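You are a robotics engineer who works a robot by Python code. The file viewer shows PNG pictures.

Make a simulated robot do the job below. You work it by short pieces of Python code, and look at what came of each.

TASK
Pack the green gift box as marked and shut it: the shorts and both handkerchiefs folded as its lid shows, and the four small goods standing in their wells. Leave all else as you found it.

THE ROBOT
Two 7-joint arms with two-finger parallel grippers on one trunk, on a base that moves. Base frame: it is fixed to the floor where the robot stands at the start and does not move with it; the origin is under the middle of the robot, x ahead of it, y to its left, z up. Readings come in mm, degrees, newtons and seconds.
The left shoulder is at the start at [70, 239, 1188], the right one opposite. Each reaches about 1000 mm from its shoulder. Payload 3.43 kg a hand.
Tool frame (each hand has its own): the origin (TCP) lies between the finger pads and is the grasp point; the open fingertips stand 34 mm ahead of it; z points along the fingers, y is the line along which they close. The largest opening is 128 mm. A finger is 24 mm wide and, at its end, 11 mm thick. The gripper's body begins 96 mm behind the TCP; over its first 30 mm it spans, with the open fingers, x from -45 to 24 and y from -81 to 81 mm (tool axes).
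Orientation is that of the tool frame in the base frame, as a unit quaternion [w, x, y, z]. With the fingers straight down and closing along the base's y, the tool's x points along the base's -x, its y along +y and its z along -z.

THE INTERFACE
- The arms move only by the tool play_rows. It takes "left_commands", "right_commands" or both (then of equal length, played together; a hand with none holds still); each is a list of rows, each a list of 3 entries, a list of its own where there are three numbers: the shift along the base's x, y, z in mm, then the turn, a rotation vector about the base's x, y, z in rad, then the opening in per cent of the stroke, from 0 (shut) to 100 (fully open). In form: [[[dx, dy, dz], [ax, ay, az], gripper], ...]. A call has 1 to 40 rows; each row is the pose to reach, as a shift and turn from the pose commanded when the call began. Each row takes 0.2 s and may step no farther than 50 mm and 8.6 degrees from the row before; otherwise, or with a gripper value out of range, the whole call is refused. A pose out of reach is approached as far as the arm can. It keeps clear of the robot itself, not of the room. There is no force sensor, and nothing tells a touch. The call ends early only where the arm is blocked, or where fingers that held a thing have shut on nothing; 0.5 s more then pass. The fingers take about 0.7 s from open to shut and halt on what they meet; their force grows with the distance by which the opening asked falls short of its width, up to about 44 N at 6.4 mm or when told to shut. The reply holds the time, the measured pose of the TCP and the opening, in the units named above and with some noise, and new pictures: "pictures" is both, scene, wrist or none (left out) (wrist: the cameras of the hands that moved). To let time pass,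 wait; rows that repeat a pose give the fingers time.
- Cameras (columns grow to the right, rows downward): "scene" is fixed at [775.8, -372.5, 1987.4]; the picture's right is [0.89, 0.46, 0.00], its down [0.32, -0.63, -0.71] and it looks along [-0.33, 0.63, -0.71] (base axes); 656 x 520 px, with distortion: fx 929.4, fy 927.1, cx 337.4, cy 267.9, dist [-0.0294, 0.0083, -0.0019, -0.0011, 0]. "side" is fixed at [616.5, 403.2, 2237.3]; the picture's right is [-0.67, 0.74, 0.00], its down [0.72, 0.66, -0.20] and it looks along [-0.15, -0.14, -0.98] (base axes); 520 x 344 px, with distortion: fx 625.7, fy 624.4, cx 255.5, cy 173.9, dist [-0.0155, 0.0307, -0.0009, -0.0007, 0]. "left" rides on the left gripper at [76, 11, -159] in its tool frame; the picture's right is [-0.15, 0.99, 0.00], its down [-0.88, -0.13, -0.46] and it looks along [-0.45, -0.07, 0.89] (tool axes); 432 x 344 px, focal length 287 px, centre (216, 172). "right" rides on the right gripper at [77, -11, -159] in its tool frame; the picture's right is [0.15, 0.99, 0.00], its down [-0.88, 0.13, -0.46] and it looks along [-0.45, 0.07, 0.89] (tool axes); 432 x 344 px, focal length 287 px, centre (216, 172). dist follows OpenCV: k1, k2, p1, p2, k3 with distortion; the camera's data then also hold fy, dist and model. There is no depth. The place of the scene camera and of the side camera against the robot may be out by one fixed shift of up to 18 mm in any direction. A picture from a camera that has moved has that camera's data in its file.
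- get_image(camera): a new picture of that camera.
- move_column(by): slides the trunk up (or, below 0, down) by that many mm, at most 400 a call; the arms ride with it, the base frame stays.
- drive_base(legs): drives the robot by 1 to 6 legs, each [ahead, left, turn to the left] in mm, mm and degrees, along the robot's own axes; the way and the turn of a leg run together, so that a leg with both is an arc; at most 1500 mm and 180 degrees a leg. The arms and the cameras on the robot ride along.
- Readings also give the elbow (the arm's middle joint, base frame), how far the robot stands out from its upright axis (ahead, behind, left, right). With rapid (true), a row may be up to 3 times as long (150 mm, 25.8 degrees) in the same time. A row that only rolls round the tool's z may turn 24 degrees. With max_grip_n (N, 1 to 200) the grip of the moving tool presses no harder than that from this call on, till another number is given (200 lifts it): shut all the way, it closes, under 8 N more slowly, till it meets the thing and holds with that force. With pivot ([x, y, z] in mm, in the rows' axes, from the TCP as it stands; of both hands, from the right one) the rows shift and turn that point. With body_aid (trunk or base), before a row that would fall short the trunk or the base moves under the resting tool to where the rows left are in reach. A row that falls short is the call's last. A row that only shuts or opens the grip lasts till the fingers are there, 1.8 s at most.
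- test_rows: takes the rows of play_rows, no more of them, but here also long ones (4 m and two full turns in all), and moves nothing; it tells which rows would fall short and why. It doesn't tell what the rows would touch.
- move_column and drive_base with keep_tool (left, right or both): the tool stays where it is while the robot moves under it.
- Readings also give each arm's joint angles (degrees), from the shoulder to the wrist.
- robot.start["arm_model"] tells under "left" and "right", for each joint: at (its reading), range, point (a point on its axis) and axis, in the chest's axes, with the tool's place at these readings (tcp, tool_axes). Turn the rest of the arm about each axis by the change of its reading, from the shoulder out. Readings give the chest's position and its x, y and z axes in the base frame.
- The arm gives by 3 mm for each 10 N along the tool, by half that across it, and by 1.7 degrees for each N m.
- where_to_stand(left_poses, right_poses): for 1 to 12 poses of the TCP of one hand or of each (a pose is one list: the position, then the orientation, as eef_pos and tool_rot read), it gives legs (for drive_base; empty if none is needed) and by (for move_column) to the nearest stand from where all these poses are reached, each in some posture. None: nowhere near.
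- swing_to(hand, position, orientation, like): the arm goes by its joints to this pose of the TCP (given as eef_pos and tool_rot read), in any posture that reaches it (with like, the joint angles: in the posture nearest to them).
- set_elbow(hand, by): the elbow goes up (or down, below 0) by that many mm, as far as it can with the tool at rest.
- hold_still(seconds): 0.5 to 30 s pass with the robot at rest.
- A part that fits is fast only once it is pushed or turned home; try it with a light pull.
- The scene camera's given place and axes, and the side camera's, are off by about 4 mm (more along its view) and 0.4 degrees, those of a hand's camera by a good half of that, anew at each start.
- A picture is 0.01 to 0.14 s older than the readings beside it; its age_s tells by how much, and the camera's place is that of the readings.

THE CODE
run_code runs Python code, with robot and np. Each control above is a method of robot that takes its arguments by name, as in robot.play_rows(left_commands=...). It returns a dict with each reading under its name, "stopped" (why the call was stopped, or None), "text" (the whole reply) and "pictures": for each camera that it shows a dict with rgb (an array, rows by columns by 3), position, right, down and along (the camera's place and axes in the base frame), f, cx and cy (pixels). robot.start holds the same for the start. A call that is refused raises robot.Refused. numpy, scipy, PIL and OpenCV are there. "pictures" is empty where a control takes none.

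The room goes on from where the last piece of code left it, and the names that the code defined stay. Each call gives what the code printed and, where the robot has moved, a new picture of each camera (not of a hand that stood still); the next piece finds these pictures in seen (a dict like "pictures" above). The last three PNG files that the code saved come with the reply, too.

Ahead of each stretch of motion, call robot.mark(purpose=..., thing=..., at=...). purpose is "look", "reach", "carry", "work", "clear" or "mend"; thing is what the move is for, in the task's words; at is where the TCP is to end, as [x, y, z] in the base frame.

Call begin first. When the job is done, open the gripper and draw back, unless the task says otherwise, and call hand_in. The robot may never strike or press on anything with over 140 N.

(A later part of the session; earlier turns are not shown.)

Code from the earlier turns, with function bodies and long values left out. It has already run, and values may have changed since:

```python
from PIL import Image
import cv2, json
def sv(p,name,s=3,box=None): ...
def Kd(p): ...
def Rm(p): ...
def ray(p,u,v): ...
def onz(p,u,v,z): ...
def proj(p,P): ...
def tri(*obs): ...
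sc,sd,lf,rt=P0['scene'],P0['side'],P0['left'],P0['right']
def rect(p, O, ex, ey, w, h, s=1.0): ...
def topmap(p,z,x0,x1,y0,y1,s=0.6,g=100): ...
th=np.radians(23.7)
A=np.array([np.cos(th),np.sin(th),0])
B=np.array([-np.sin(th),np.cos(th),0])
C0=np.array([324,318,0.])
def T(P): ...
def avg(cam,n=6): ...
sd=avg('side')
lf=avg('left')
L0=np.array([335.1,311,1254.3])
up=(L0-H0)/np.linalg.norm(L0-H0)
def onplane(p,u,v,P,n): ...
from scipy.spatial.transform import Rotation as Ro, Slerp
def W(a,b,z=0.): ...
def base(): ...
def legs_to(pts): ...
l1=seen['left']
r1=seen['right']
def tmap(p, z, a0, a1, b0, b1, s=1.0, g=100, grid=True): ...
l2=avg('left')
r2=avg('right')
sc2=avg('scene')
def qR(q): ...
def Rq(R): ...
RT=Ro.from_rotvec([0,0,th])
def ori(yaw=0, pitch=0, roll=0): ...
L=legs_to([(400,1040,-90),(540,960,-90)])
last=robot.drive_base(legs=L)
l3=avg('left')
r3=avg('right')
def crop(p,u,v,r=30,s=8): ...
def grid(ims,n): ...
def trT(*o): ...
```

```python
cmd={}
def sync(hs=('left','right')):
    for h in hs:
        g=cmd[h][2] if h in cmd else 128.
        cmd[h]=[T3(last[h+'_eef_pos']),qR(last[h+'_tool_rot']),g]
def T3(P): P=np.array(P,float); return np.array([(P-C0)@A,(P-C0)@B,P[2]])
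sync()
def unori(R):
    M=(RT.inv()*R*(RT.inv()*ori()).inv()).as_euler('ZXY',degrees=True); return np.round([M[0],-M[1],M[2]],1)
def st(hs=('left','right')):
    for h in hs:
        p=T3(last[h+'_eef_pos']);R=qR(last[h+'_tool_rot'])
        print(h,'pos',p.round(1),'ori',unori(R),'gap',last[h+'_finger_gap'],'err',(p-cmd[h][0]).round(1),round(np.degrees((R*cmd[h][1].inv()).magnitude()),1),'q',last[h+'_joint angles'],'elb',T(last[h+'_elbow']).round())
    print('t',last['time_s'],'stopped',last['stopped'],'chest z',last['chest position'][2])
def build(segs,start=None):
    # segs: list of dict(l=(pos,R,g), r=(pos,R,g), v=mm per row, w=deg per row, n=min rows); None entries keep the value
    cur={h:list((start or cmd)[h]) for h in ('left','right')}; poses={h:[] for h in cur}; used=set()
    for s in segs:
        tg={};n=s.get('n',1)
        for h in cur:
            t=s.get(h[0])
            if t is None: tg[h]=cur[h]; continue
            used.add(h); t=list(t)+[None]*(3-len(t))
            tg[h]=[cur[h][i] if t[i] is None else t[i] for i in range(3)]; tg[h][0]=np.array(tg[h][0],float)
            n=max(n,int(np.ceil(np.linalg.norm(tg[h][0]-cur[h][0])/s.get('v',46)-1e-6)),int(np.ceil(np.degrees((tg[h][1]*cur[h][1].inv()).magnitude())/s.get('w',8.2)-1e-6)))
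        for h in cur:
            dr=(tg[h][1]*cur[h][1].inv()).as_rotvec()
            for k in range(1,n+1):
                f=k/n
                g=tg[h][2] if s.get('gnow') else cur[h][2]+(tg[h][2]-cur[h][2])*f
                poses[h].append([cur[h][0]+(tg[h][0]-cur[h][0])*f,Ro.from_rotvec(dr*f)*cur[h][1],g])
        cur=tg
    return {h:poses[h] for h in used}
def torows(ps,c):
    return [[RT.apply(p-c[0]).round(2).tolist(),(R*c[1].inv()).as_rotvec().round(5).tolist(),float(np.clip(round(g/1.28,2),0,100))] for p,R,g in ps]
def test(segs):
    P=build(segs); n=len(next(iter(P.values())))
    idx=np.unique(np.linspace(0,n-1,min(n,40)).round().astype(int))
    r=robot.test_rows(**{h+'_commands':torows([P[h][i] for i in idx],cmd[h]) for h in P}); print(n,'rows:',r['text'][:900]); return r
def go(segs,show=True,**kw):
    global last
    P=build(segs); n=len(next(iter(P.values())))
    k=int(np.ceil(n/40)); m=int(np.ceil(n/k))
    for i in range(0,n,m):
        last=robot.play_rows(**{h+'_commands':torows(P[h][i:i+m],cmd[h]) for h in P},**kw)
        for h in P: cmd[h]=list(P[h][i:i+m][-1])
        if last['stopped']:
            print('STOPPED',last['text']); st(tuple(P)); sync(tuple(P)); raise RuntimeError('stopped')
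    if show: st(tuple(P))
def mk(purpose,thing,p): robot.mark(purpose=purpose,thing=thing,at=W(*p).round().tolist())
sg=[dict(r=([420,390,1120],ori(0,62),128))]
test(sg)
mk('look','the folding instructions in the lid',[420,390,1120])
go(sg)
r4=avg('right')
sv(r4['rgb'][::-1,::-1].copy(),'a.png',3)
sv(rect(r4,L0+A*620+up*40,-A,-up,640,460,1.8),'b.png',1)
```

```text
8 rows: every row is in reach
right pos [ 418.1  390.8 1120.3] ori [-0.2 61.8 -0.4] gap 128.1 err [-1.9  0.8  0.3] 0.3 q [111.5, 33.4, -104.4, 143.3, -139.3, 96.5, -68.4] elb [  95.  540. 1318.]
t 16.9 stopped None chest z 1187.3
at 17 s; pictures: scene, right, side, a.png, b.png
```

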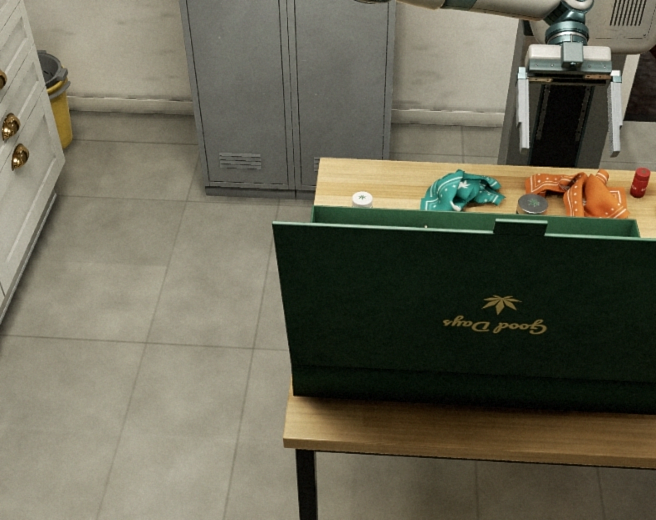

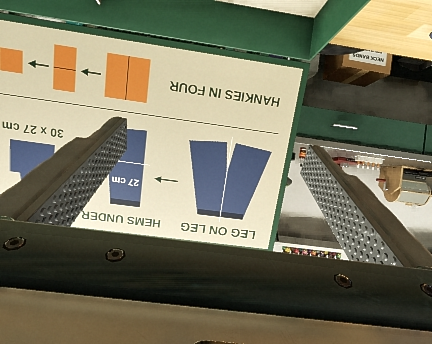

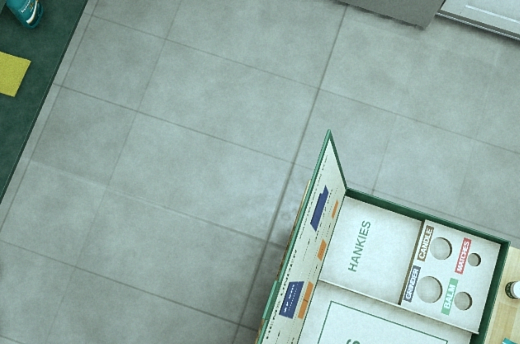

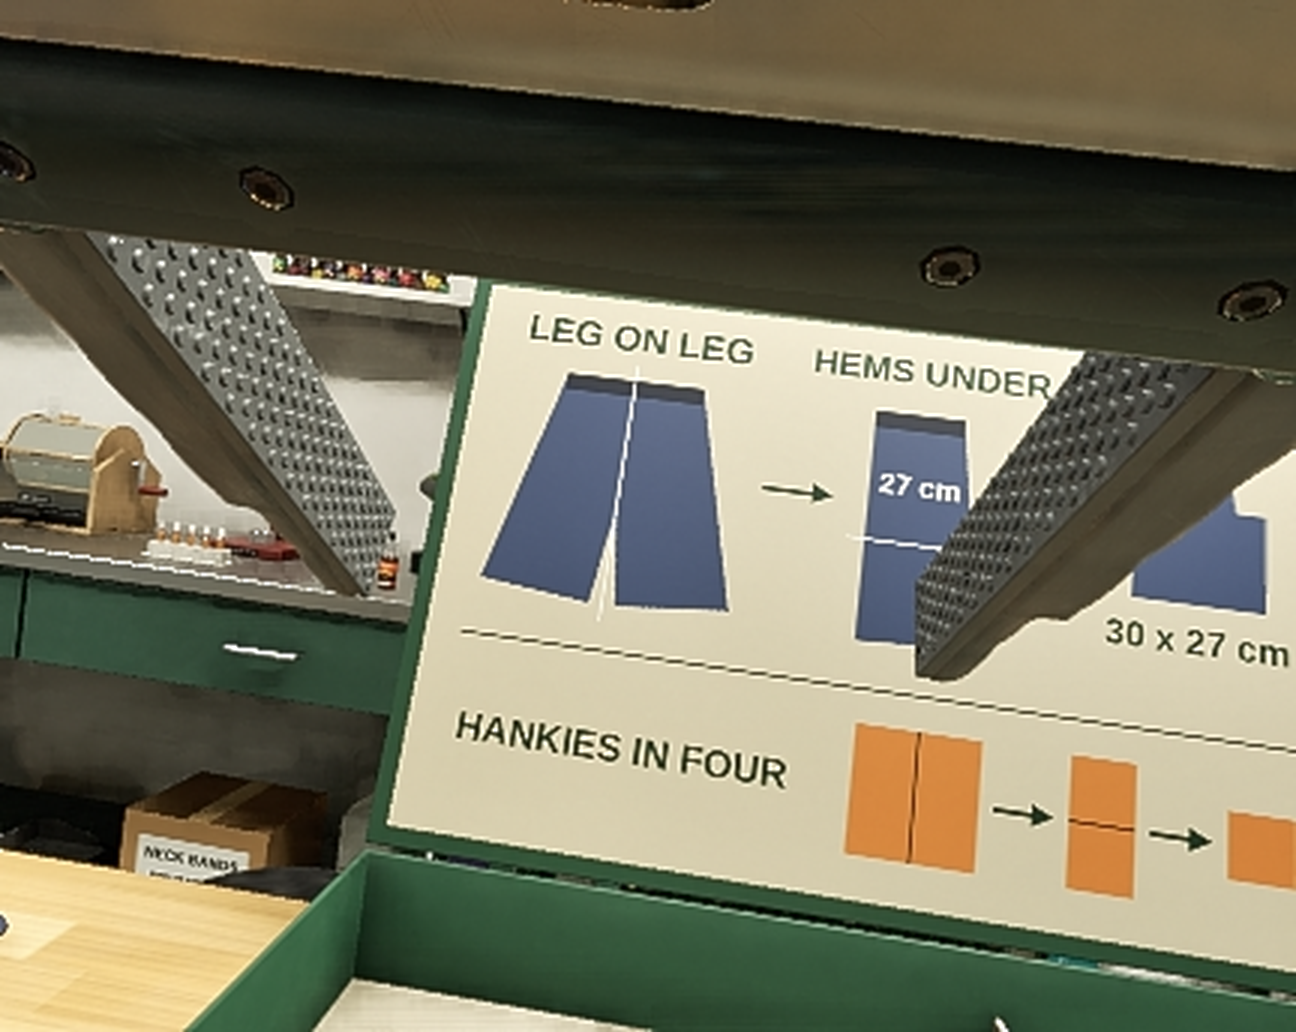

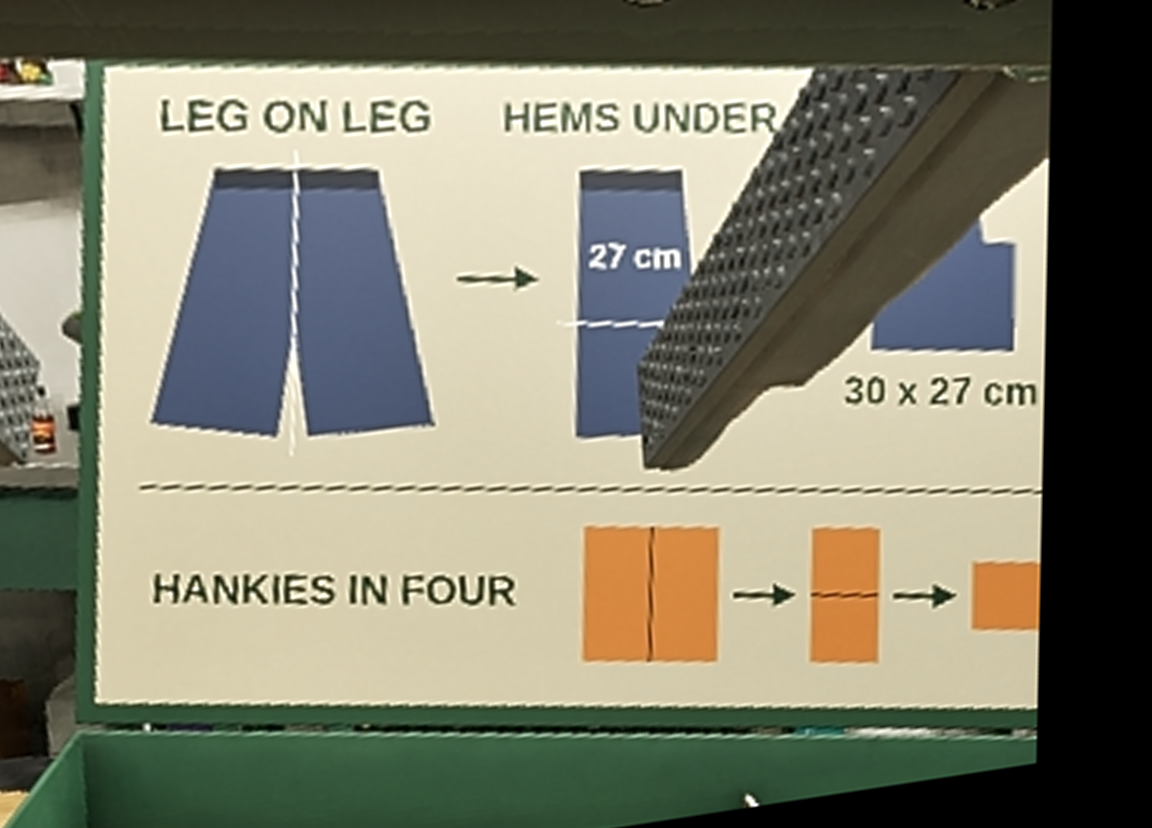

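```python
sg=[dict(r=([120,455,1030],ori(0,10),128))]
test(sg)
mk('reach','balm',[93,510,885])
go(sg)
r5=avg('right')
sv(r5,'a.png',3)
```

```text
7 rows: every row is in reach
right pos [ 119.3  455.9 1030.7] ori [-0.  10.  -0.2] gap 128.1 err [-0.7  0.9  0.7] 0.2 q [115.8, 74.3, -107.6, 121.0, -87.5, 85.6, -134.0] elb [-100.  756. 1242.]
t 19.6 stopped None chest z 1187.4
at 20 s; pictures: scene, right, side, a.png
```

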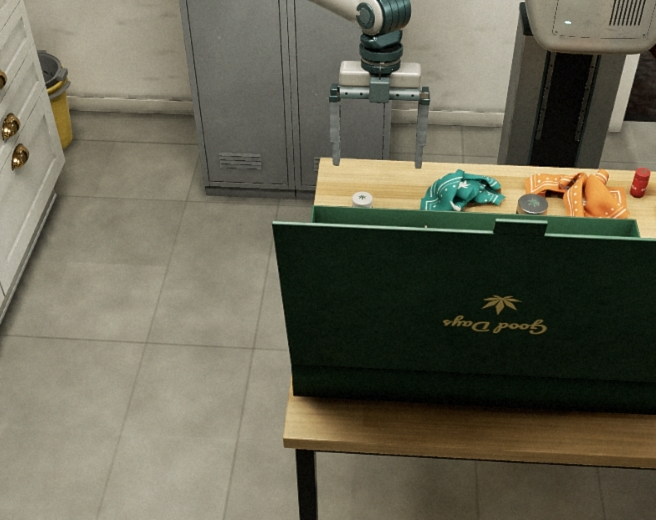

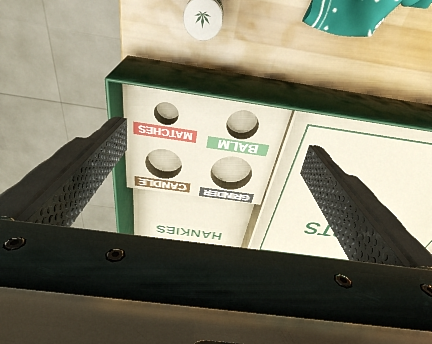

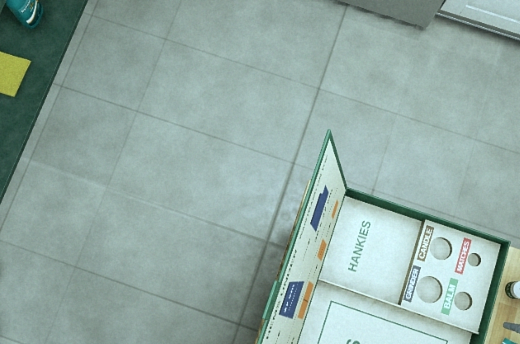

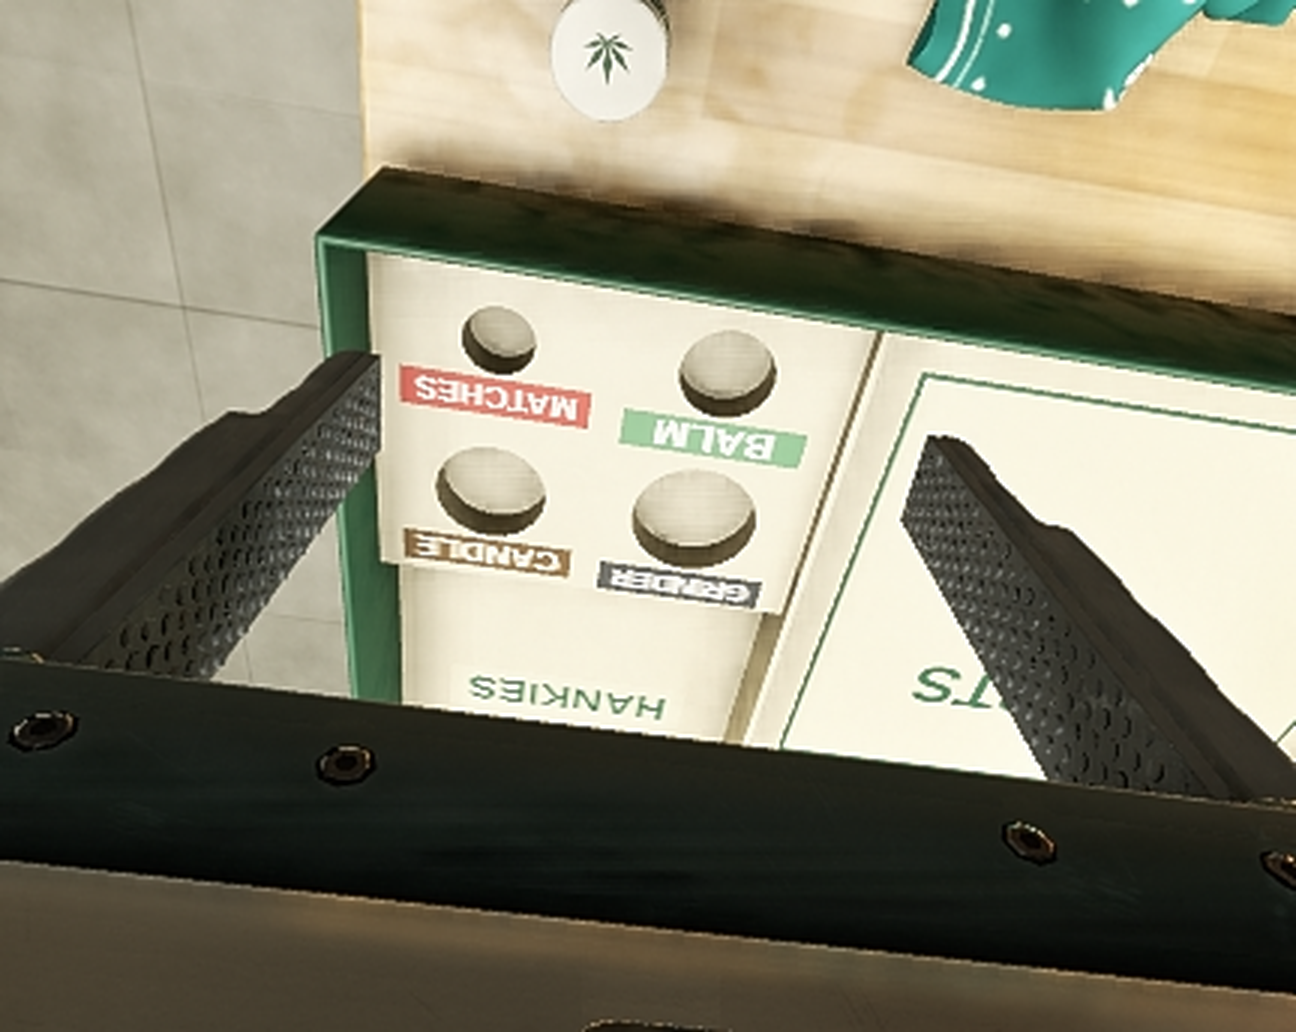

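```python
def tcp_of(p,h):
    pass
Rr=qR(last['right_tool_rot']);Pr=np.array(last['right_eef_pos'])
print(Rr.inv().apply(r5['position']-Pr),Rr.inv().apply(Rm(r5)))
for x in(12,-12):
  for y in (-64,64): print(x,y,proj(r5,Pr+Rr.apply([x,y,34])).round(1))
sv(grid([crop(r5,126,120,12,12),crop(r5,126,148,12,12),crop(r5,310,146,12,12),crop(r5,301,172,12,12),
 crop(l3,122,145,12,12),crop(l3,131,170,12,12),crop(l3,306,118,12,12),crop(l3,306,148,12,12)],4),'a.png',1)
views=dict(l0=lf,l1=l1,r1=r1,l2=l2,r2=r2,r3=r3,r5=r5,sd=sd)
ims=[]
for k,p in views.items():
    im=tmap(p,848,-20,240,220,480,1.4,50); cv2.putText(im,k,(150,350),0,0.7,(255,0,0),2); ims.append(im)
sv(grid(ims,4),'b.png',1)
```

```text
[  77.07872688  -11.75274787 -159.44316473] [[ 1.46476847e-01  9.89213987e-01 -4.69537459e-04]
 [-8.79956719e-01  1.30081820e-01 -4.56897027e-01]
 [-4.51907852e-01  6.73380087e-02  8.89519469e-01]]
12 -64 [[127.2 117.1]]
12 64 [[306.7 142.5]]
-12 -64 [[127.  148.9]]
-12 64 [[297.5 171.8]]
at 20 s; pictures: a.png, b.png
```

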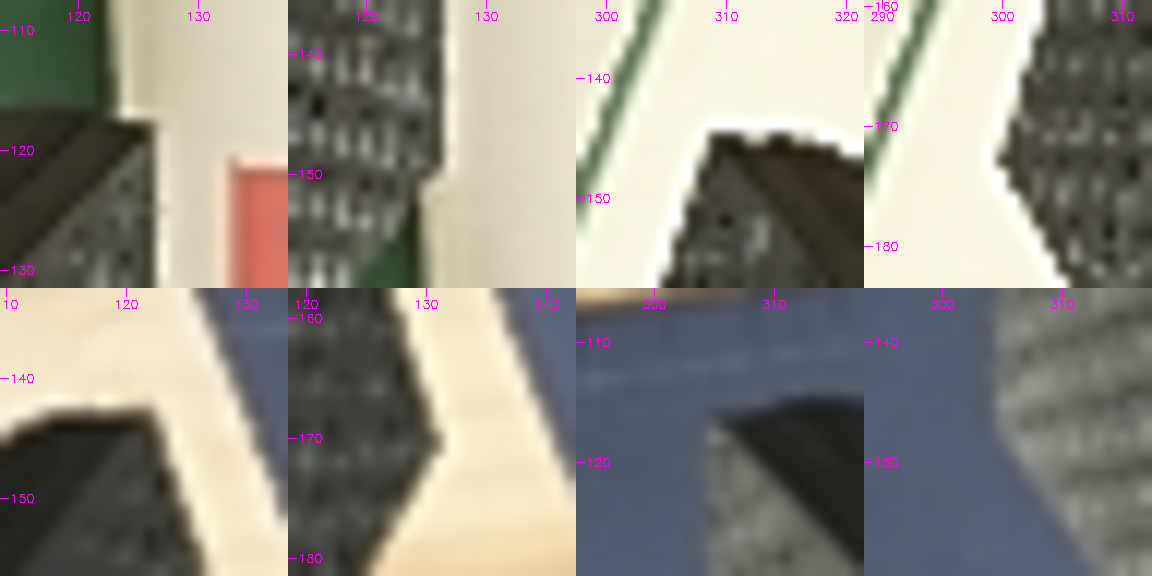

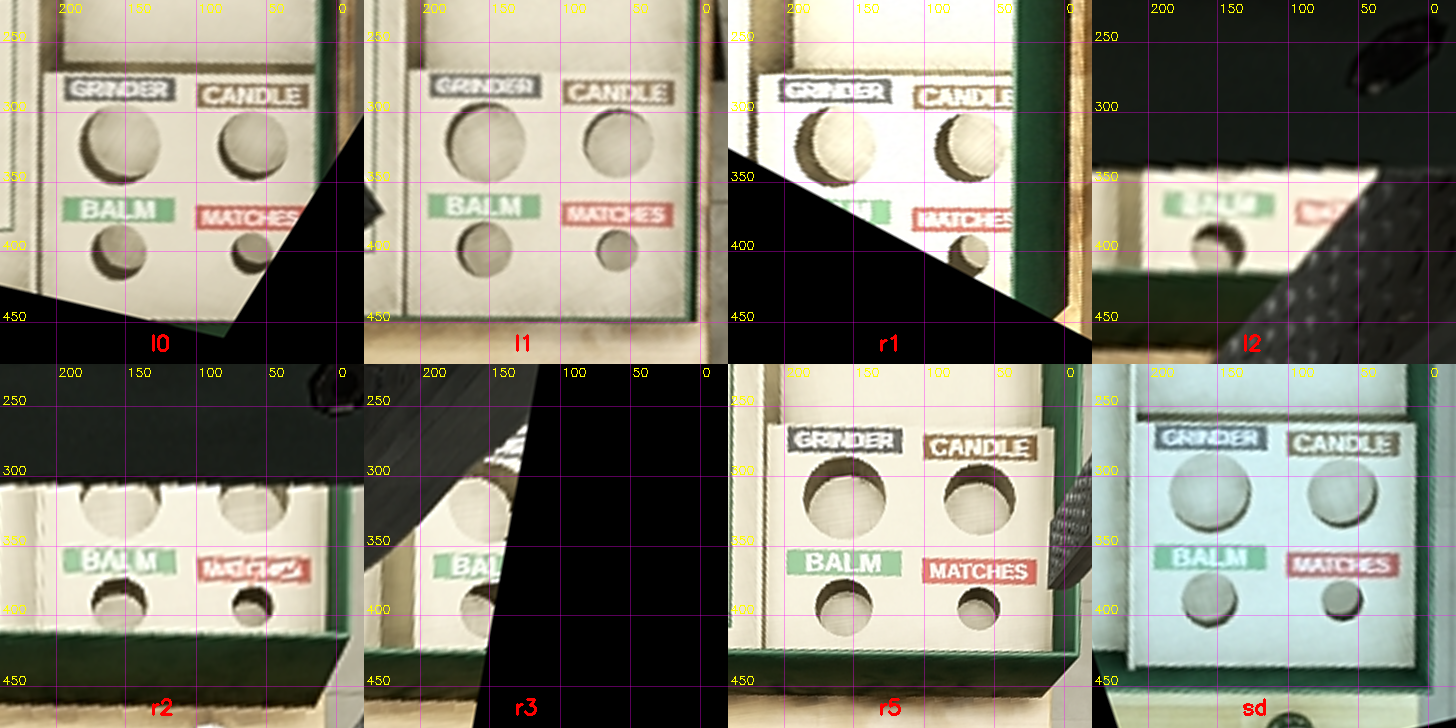

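```python
from scipy.optimize import least_squares
V=dict(l0=lf,r0=rt,l1=l1,r1=r1,l2=l2,r2=r2,l3=l3,r3=r3,r4=r4,r5=r5,sd=sd,sc=sc2)
def patch(p,c,w,h,s=3):
    return rect(p,W(c[0]+w/2,c[1]-h/2,c[2]),-A,B,w,h,s)
def match(ref,others,c,w,h,m=14,s=3):
    tp=patch(V[ref],c,w,h,s).astype(np.float32); o={ref:proj(V[ref],W(*c))[0]}; sc_={}
    for k in others:
        im=patch(V[k],c,w+2*m,h+2*m,s).astype(np.float32)
        r=cv2.matchTemplate(im,tp,cv2.TM_CCOEFF_NORMED); _,mx,_,(x,y)=cv2.minMaxLoc(r)
        o[k]=proj(V[k],W(c[0]-(x/s-m),c[1]+(y/s-m),c[2]))[0]; sc_[k]=round(mx,2)
    print(c,sc_); return o
OBS={}
OBS['gl']=match('r5',['l0','l1','r1','sd'],(157,274,850),90,24)
OBS['cl']=match('r5',['l0','l1','sd'],(62,279,850),84,24)
OBS['bl']=match('r5',['l0','l1','l2','r2','sd'],(157,362,850),90,26)
OBS['ml']=match('r5',['l1','r2','sd'],(62,369,850),88,26)
OBS['hk']=match('l1',['l0','r5','sd'],(105,158,824),130,34)
OBS['sh']=match('r3',['l1'],(340,203,824),70,26)
OBS['balm']=match('r5',['l1','r2'],(93,508,865),26,26,m=8)
OBS['grinder']=match('r3',['l1','l2','l3'],(408,517,863),28,28,m=8)
OBS['candle']=match('r3',['l3'],(739,614,873),28,28,m=8)
OBS['matches']={'r3':(242.7,73.6),'l2':(281.3,149.3),'r2':(417.3,162.5)}
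OBS['s1']=match('r3',['l3','l2'],(659,576,823),26,18,m=8)
OBS['s2']=match('l3',['r3','l2'],(940,576,823),36,36,m=10)
OBS['s3']=match('l3',['r3'],(1008,576,823),30,30,m=10)
OBS['o1']=match('r3',['l2','r2','l3'],(590,620,823),36,30,m=8)
OBS['o2']=match('r3',['l2'],(425,620,826),40,40,m=8)
OBS['t1']={'r2':(121.5,72),'l2':(23.5,145.6),'sc':(319.5,157.2)}
OBS['t0']={'r1':(243.5,173),'l0':(204.5,88.3),'r0':(359,69.5),'sc':(283.5,438.5)}
OBS['lid']={'sc':(273,222),'sd':(329,130.3),'l0':(186.2,198)}
OBS['bf']={'r5':(105,78.5),'sc':(313.5,205.7),'sd':(509.6,241.6)}
FING={'r':[((12,-64,34),(126.3,117.8)),((-12,-64,34),(126.5,149.5)),((12,64,34),(308.7,144.3)),((-12,64,34),(299.6,172.9))],
      'l':[((12,-64,34),(122,142.7)),((-12,-64,34),(131.2,170.5)),((12,64,34),(304.7,116.5)),((-12,64,34),(304.5,148.5))]}
NOM={'r':dict(position=np.array([76.6,-11.4,-159.3]),right=np.array([.1465,.9892,0]),down=np.array([-.880,.1303,-.4567]),along=np.array([-.4518,.0669,.8896]),f=286.8,cx=216.,cy=172.)}
NOM['l']={k:(v*np.array([1,-1,1]) if hasattr(v,'shape') else v) for k,v in NOM['r'].items()}; NOM['l']['right']=-NOM['l']['right']
def adj(p,x,cxy=(0,0)):
    R=Rm(p); q=dict(p); q['position']=p['position']+R.T@x[:3]
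    R2=Ro.from_rotvec(np.radians(x[3:6])).as_matrix()@R
    q['right'],q['down'],q['along']=R2; q['cx']=p['cx']+cxy[0]; q['cy']=p['cy']+cxy[1]; return q
def BA():
    names=list(OBS); vk=list(V)
    X0=np.array([tri(*[(V[k],*uv) for k,uv in OBS[n].items()])[0] for n in names])
    def unpack(x):
        M={'l':x[0:6],'r':x[6:12],'sd':x[12:18],'sc':x[18:24]}; o=x[24]; fg=x[25:27]
        E=x[27:27+6*len(vk)].reshape(-1,6); X=x[27+6*len(vk):].reshape(-1,3)
        C={k:adj(V[k],M[k if k[0]=='s' else k[0]]+E[i],(o,o)) for i,k in enumerate(vk)}
        return M,o,fg,E,X,C
    def res(x,pr=False):
        M,o,fg,E,X,C=unpack(x); r=[]
        for n,P in zip(names,X):
            e=[(proj(C[k],P)[0]-uv) for k,uv in OBS[n].items()]
            if pr: print(n,T3(P).round(1),{k:np.round(v,1).tolist() for k,v in zip(OBS[n],e)})
            r+=list(np.ravel(e)/0.35)
        for h in 'lr':
            e=[proj(adj(NOM[h],M[h],(o,o)),np.array(P)+[0,np.sign(P[1])*fg[0],fg[1]])[0]-uv for P,uv in FING[h]]
            if pr: print(h,np.round(e,1).tolist())
            r+=list(np.ravel(e)/0.5)
            r+=list(M[h]/[1.5,1.5,1.5,.2,.2,.2])
        for h in('sd','sc'): r+=list(M[h]/[12,12,12,.4,.4,.4])
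        r+=[(o+.5)/.3,fg[0]/.7,fg[1]/.5]; r+=list((E/[.7,.7,.7,.08,.08,.08]).ravel())
        return np.array(r)
    x0=np.r_[np.zeros(27+6*len(vk)),X0.ravel()]
    s=least_squares(res,x0,loss='soft_l1'); res(s.x,True)
    M,o,fg,E,X,C=unpack(s.x); print({k:v.round(2) for k,v in M.items()},o,fg); print(dict(zip(vk,E.round(2).tolist())))
    return M,o,C
MC,OC,CV=BA()
```

```text
(157, 274, 850) {'l0': 0.69, 'l1': 0.87, 'r1': 0.75, 'sd': 0.64}
(62, 279, 850) {'l0': 0.92, 'l1': 0.89, 'sd': 0.9}
(157, 362, 850) {'l0': 0.9, 'l1': 0.88, 'l2': 0.72, 'r2': 0.84, 'sd': 0.89}
(62, 369, 850) {'l1': 0.86, 'r2': 0.8, 'sd': 0.84}
(105, 158, 824) {'l0': 0.97, 'r5': 0.91, 'sd': 0.96}
(340, 203, 824) {'l1': 0.96}
(93, 508, 865) {'l1': 0.78, 'r2': 0.76}
(408, 517, 863) {'l1': 0.63, 'l2': 0.78, 'l3': 0.83}
(739, 614, 873) {'l3': 0.35}
(659, 576, 823) {'l3': 0.96, 'l2': 0.91}
(940, 576, 823) {'r3': 0.98, 'l2': 0.99}
(1008, 576, 823) {'r3': 0.97}
(590, 620, 823) {'l2': 0.89, 'r2': 0.62, 'l3': 0.76}
(425, 620, 826) {'l2': 0.78}
gl [154.5 280.9 855.9] {'r5': [-0.1, 0.0], 'l0': [0.0, 0.1], 'l1': [0.0, -0.1], 'r1': [-0.1, -0.0], 'sd': [0.0, 0.1]}
cl [ 61.5 285.  855.3] {'r5': [-0.0, -0.0], 'l0': [0.0, -0.0], 'l1': [-0.1, 0.0], 'sd': [-0.0, 0.1]}
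bl [154.4 366.7 855.4] {'r5': [-0.1, -0.0], 'l0': [0.0, -0.0], 'l1': [0.0, -0.0], 'l2': [0.1, 0.1], 'r2': [0.1, -0.0], 'sd': [-0.0, -0.0]}
ml [ 61.3 373.2 855.3] {'r5': [-0.1, 0.0], 'l1': [-0.0, -0.0], 'r2': [0.1, -0.0], 'sd': [-0.0, 0.1]}
hk [107.9 156.5 823.9] {'l1': [-0.1, 0.2], 'l0': [0.0, 0.1], 'r5': [-0.0, -0.1], 'sd': [0.1, -0.0]}
sh [339.2 202.7 823.9] {'r3': [0.0, 0.0], 'l1': [0.0, -0.0]}
balm [ 91.6 509.4 868.5] {'r5': [-0.1, 0.0], 'l1': [0.1, 0.0], 'r2': [0.0, -0.1]}
grinder [408.  518.6 867.5] {'r3': [-0.0, 0.0], 'l1': [-0.0, -0.1], 'l2': [0.1, -0.0], 'l3': [-0.0, 0.1]}
candle [737.8 614.8 871.5] {'r3': [-0.0, -0.0], 'l3': [0.0, 0.0]}
matches [626.2 611.7 874. ] {'r3': [0.0, 0.1], 'l2': [-0.0, 0.3], 'r2': [0.0, -0.3]}
s1 [657.5 576.9 824.6] {'r3': [0.1, 0.1], 'l3': [-0.1, -0.1], 'l2': [-0.1, -0.0]}
s2 [941.6 573.1 821.7] {'l3': [-0.0, 0.0], 'r3': [-0.0, -0.0], 'l2': [0.0, -0.0]}
s3 [1009.8  573.1  822. ] {'l3': [0.0, 0.1], 'r3': [-0.0, -0.1]}
o1 [588.6 620.8 821.1] {'r3': [0.1, -0.1], 'l2': [-0.0, -0.0], 'r2': [-0.1, 0.2], 'l3': [0.0, 0.0]}
o2 [426.5 621.8 839.9] {'r3': [-0.1, 0.0], 'l2': [0.2, -0.1]}
t1 [1.000e-01 6.895e+02 8.183e+02] {'r2': [-0.1, 0.1], 'l2': [-0.2, -0.1], 'sc': [0.3, 0.1]}
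t0 [ -4.6   1.8 815.7] {'r1': [0.0, -0.0], 'l0': [-0.1, -0.2], 'r0': [0.1, 0.2], 'sc': [0.0, 0.0]}
lid [   3.    -3.4 1264.4] {'sc': [0.0, 0.0], 'sd': [0.0, -0.1], 'l0': [0.0, 0.0]}
bf [  6.8 448.6 897.7] {'r5': [0.3, -0.0], 'sc': [-0.5, -0.2], 'sd': [-0.1, -0.1]}
l [[0.1, -0.6], [0.2, 0.9], [-0.3, -0.0], [0.0, -0.1]]
r [[0.1, -0.1], [-0.3, 0.1], [0.2, -0.4], [-0.0, 0.4]]
{'l': array([ 1.32, -0.74, -0.15,  0.1 ,  0.04,  0.07]), 'r': array([-0.38, -1.22,  0.31, -0.08,  0.17,  0.15]), 'sd': array([ 8.49, -6.02,  0.21,  0.24, -0.09, -0.07]), 'sc': array([-7.11, -9.99, -0.33, -0.12, -0.03, -0.23])} -0.5334560175808292 [ 0.88196783 -0.08163249]
{'l0': [0.08, -0.03, -0.15, -0.01, -0.01, -0.02], 'r0': [0.11, 0.41, 0.07, 0.06, -0.01, -0.03], 'l1': [-0.01, -0.01, -0.06, 0.0, 0.0, 0.02], 'r1': [-0.12, -0.06, 0.08, -0.01, 0.02, 0.0], 'l2': [0.02, 0.09, -0.14, 0.01, 0.01, -0.01], 'r2': [0.04, -0.21, 0.07, -0.03, -0.01, 0.05], 'l3': [-0.04, 0.2, -0.02, 0.03, 0.01, 0.01], 'r3': [0.09, 0.05, -0.07, 0.0, -0.01, 0.02], 'r4': [-0.0, -0.0, 0.0, 0.0, -0.0, 0.0], 'r5': [-0.23, -0.19, 0.4, -0.02, 0.03, -0.01], 'sd': [0.02, -0.02, 0.0, 0.01, -0.0, -0.0], 'sc': [-0.02, -0.03, -0.0, -0.0, -0.0, -0.01]}
at 20 s; pictures: none, as the robot has not moved
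```

```python
def cal(p,cam): return adj(p,MC[{'left':'l','right':'r','side':'sd','scene':'sc'}[cam]],(OC,OC))
def shot(cam,n=4):
    ps=[robot.get_image(camera=cam)['pictures'][cam] for i in range(n)]
    p=dict(ps[-1]); p['rgb']=np.mean([q['rgb'] for q in ps],0).round().astype(np.uint8)
    for k in('position','right','down','along'): p[k]=np.mean([q[k] for q in ps],0)
    return cal(p,cam)
from scipy.ndimage import map_coordinates, gaussian_filter
def circ(p,c,r0,dr=4,sr=5):
    s=4;w=2*(r0+dr+sr+4); im=gaussian_filter(patch(p,c,w,w,s).astype(float),(1,1,0))
    an=np.linspace(0,2*np.pi,72,endpoint=False)
    def score(x):
        da,db,r=x
        def smp(rr): return np.stack([map_coordinates(im[...,k],[(w/2+db+rr*np.sin(an))*s,(w/2-da+rr*np.cos(an))*s],order=1) for k in range(3)],1)
        return np.sqrt(np.linalg.norm(smp(r+.7)-smp(r-.7),axis=1)).mean()
    best=max(((score((a,b,r)),a,b,r) for a in np.arange(-sr,sr+.1,1) for b in np.arange(-sr,sr+.1,1) for r in np.arange(r0-dr,r0+dr+.1,1)))
    from scipy.optimize import minimize
    x=minimize(lambda x:-score(x),best[1:],method='Nelder-Mead',options=dict(xatol=.05,initial_simplex=np.array(best[1:])+np.r_[np.zeros((1,3)),np.eye(3)*.5])).x
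    return np.round([c[0]+x[0],c[1]+x[1],2*x[2]],1).tolist()
for n,c,r in [('grinder',(154,321),28),('candle',(61,322),24),('balm',(154,399),20),('matches',(61,399),15)]:
    print(n,[circ(CV[k],(*c,855.4),r,3,3) for k in('r5','l1','sd')])
for n,c,r,ks in [('grinder',(408,517,867.5),26,('r3','l2','l1')),('candle',(739,614,871.5),22,('r3','l3')),('balm',(92,509,868.5),18,('r5','l1','r2')),('matches',(626,612,874),13,('r3','l2','r2'))]:
    print(n,[circ(CV[k],c,r,3,3) for k in ks])
sv(np.hstack([tmap(CV['r5'],855.4,-20,240,220,560,2.5,50),tmap(CV['r5'],868.5,-20,240,220,560,2.5,50)]),'a.png',1)
```

```text
grinder [[154.2, 322.5, 57.5], [153.7, 322.5, 57.4], [154.4, 321.5, 58.0]]
candle [[60.3, 323.4, 49.6], [59.8, 323.0, 49.6], [60.1, 322.3, 49.7]]
balm [[154.7, 398.7, 39.7], [154.3, 398.3, 39.3], [154.9, 398.1, 39.5]]
matches [[60.9, 399.4, 29.8], [60.5, 399.0, 29.8], [60.5, 398.6, 29.4]]
grinder [[409.8, 516.6, 54.2], [409.6, 516.9, 54.4], [409.3, 516.9, 57.1]]
candle [[738.2, 612.8, 45.7], [739.4, 612.7, 46.7]]
balm [[93.5, 509.3, 36.3], [92.7, 509.1, 37.8], [92.7, 509.2, 38.1]]
matches [[626.4, 611.2, 27.0], [626.5, 611.2, 27.4], [626.7, 611.1, 27.7]]
at 20 s; pictures: a.png
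```

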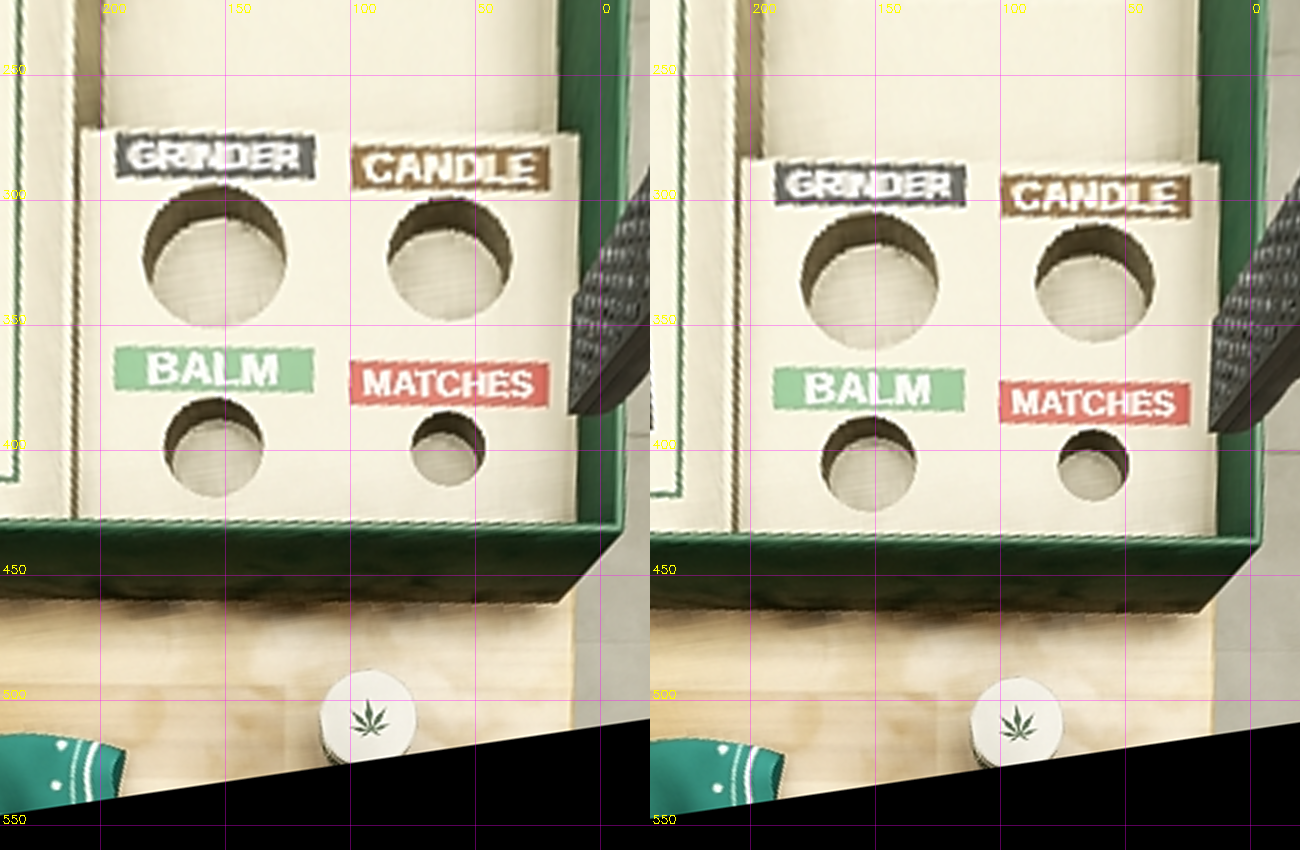

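```python
WELL=dict(grinder=(154.2,322.5),candle=(60.2,323.3),balm=(154.6,398.6),matches=(60.8,399.3))
GOOD=dict(grinder=(409.7,516.7,867.5,54),candle=(738.5,612.8,871.5,46),balm=(93.3,509.3,868.5,36),matches=(626.5,611.2,874,26.5))
def pos(h): return T3(last[h+'_eef_pos'])
a,b,zt,d=GOOD['balm']
mk('reach','balm',[a,b,zt+10])
go([dict(r=([a,b,zt+70],ori(),d+26)),dict(r=([a,b,zt+10],None,None),v=25)])
p=shot('right'); print(circ(p,(a,b,zt),d/2,2,3))
sv(p,'a.png',3)
```

```text
right pos [ 91.9 510.7 879.2] ori [-0.   0.1 -0.1] gap 62.1 err [-1.4  1.4  0.7] 0.1 q [105.2, 77.5, -119.7, 121.2, -95.1, 75.4, -136.4] elb [-108.  772. 1203.]
t 21.3 stopped None chest z 1186.7
[93.0, 509.9, 38.1]
at 21 s; pictures: scene, right, side, a.png
```

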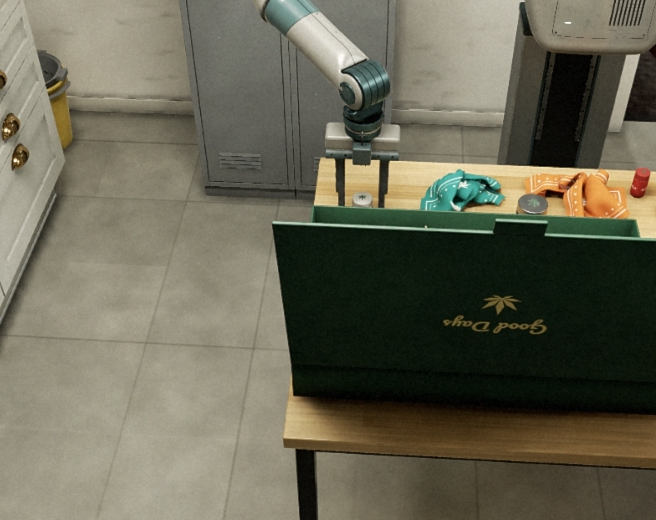

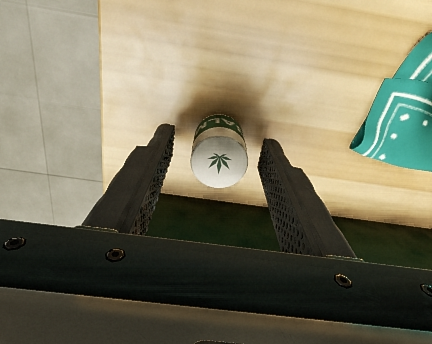

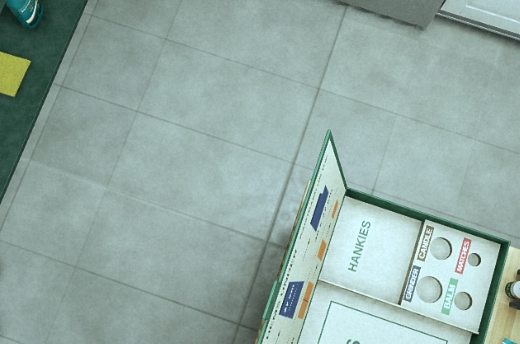

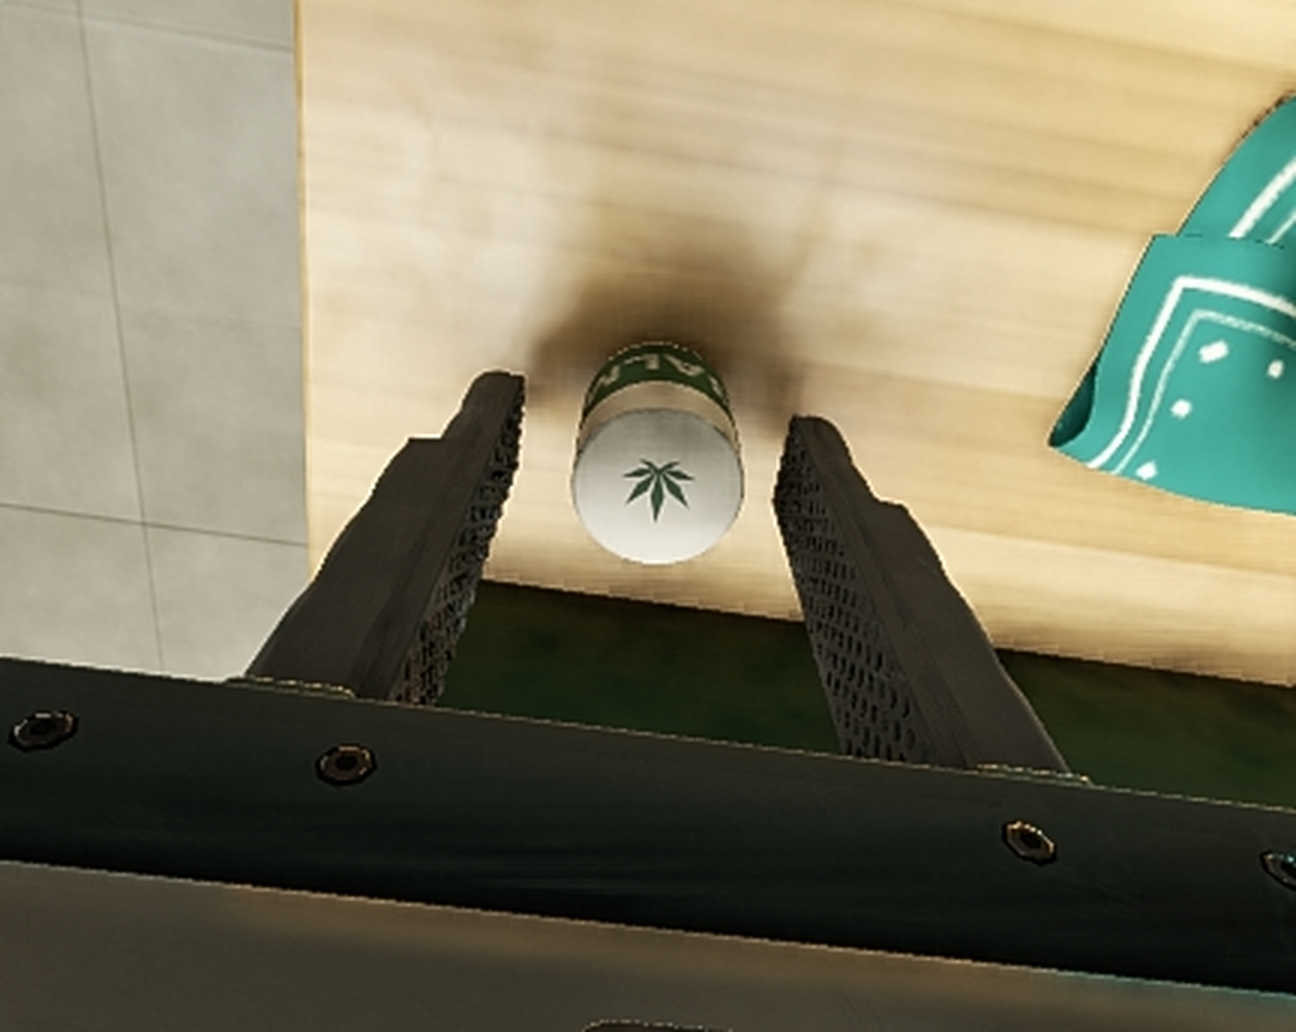

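```python
r=robot.get_image(camera='right'); print(r.keys())
def meas(h,n=6):
    rs=[robot.get_image(camera=h) for i in range(n)]
    if h+'_eef_pos' in rs[0]:
        return np.mean([T3(r[h+'_eef_pos']) for r in rs],0),Ro.concatenate([qR(r[h+'_tool_rot']) for r in rs]).mean()
    N=NOM[h[0]]; Ps=[];Rs=[]
    for r in rs:
        p=r['pictures'][h]; R=Ro.from_matrix(Rm(p).T@Rm(N)); Rs.append(R); Ps.append(T3(p['position']-R.apply(N['position'])))
    return np.mean(Ps,0),Ro.concatenate(Rs).mean()
def resync(h):
    P,R=meas(h); print('resync',h,(P-cmd[h][0]).round(1)); cmd[h][0]=P; cmd[h][1]=R
resync('right')
mk('reach','balm',[93,509.7,878.5])
go([dict(r=([93,509.7,878.5],ori(),0))],max_grip_n=20)
p=shot('right'); P,R=meas('right'); c=circ(p,(a,b,zt),d/2,2,3); off=np.array(c[:2])-P[:2]; print(c,P,off)
wa,wb=np.array(WELL['balm'])-off
mk('carry','balm',[wa,wb,897.5])
go([dict(r=([93,505,960],None,0)),dict(r=([100,490,972],None,0)),dict(r=([wa-6,wb+12,972],None,0)),dict(r=([wa,wb,955],None,0)),dict(r=([wa,wb,920],None,0),v=20)])
p=shot('right'); P,R=meas('right'); c=circ(p,(*WELL['balm'],P[2]-10),d/2,2,3); print(c,P,np.array(c[:2])-P[:2],[circ(p,(*WELL[k],855.4),r,2,3) for k,r in [('grinder',28.7),('matches',15),('candle',25)]])
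sv(p,'a.png',3)
```

```text
dict_keys(['stopped', 'text', 'taken', 'pictures'])
resync right [-1.7  1.9  0.8]
right pos [ 93.9 508.4 878.4] ori [-0.   0.1  0.1] gap 46.0 err [ 0.9 -1.3 -0.1] 0.1 q [105.0, 76.9, -119.7, 121.0, -95.2, 75.3, -136.0] elb [-107.  768. 1204.]
t 22.2 stopped None chest z 1186.6
[93.5, 509.6, 37.6] [ 93.80647553 509.09936222 878.24690405] [-0.30647553  0.50063778]
right pos [155.8 396.6 919.4] ori [-0.  -0.1  0.1] gap 36.8 err [ 0.9 -1.5 -0.6] 0.1 q [104.6, 59.8, -114.8, 106.4, -86.4, 76.3, -135.2] elb [ -51.  655. 1235.]
t 25.1 stopped None chest z 1187.0
[155.6, 397.0, 36.4] [155.53974675 397.23065159 919.54546167] [ 0.06025325 -0.23065159] [[154.8, 322.9, 57.5], [61.3, 399.9, 30.1], [60.7, 323.8, 49.9]]
at 25 s; pictures: scene, right, side, a.png
```

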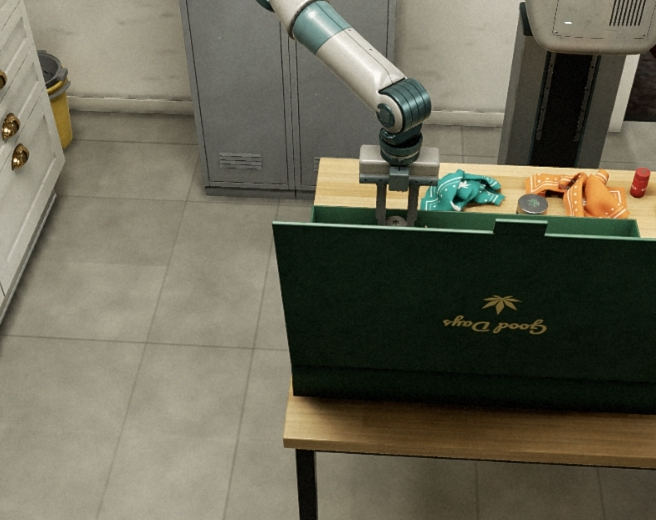

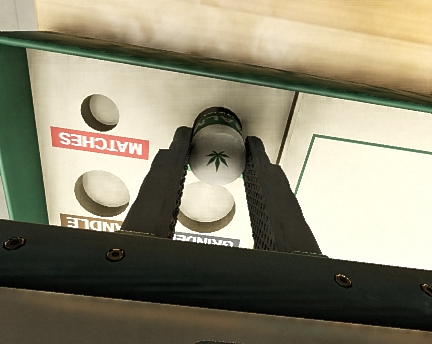

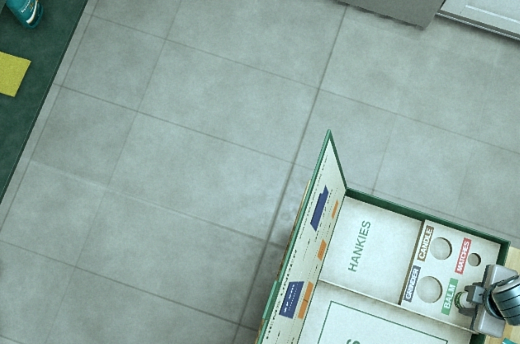

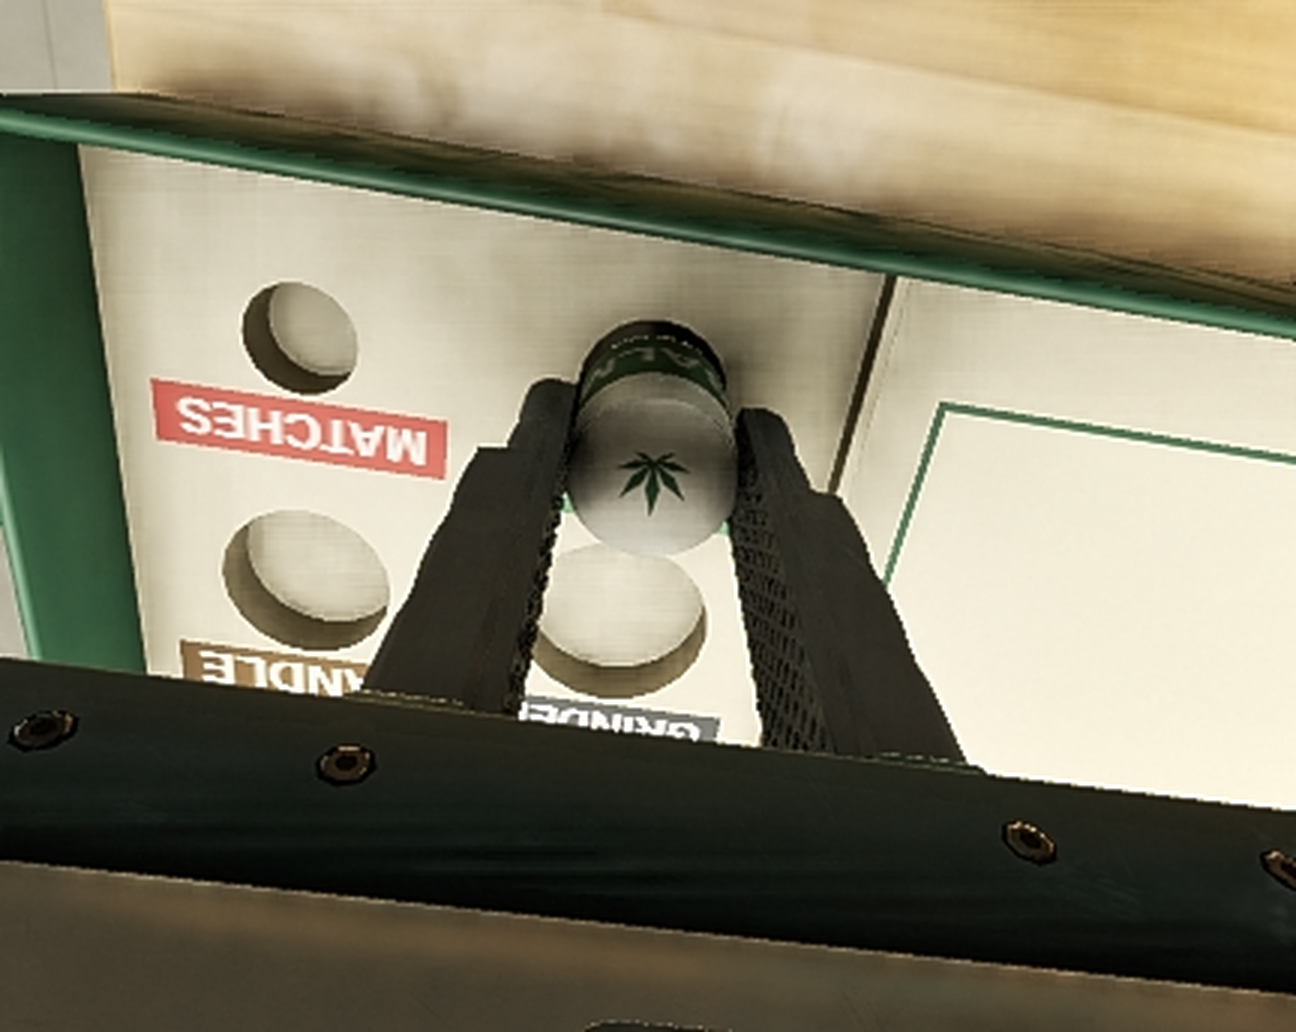

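```python
def tmatch(pref,cref,p,c,w,h,m=6,s=5):
    tp=patch(pref,cref,w,h,s).astype(np.float32); im=patch(p,c,w+2*m,h+2*m,s).astype(np.float32)
    r=cv2.matchTemplate(im,tp,cv2.TM_CCOEFF_NORMED); _,mx,_,(x,y)=cv2.minMaxLoc(r)
    return np.round([c[0]-(x/s-m),c[1]+(y/s-m),mx],2)
for dz in (0,-2,-4,-6): print(dz,tmatch(CV['r5'],(93,509.6,868.5),p,(155,398,P[2]-9.8+dz),22,22))
sv(np.hstack([tmap(p,P[2]-9.8,115,195,360,440,8,10),tmap(p,855.4,115,195,360,440,8,10)]),'a.png',1)
print(cmd['right'][0],meas('right')[0])
```

```text
0 [155.4  398.     0.57]
-2 [155.6  397.2    0.58]
-4 [155.8  396.2    0.58]
-6 [156.   395.4    0.58]
[154.90647553 398.09936222 920.        ] [155.53974675 397.23065159 919.54546167]
at 25 s; pictures: a.png
```

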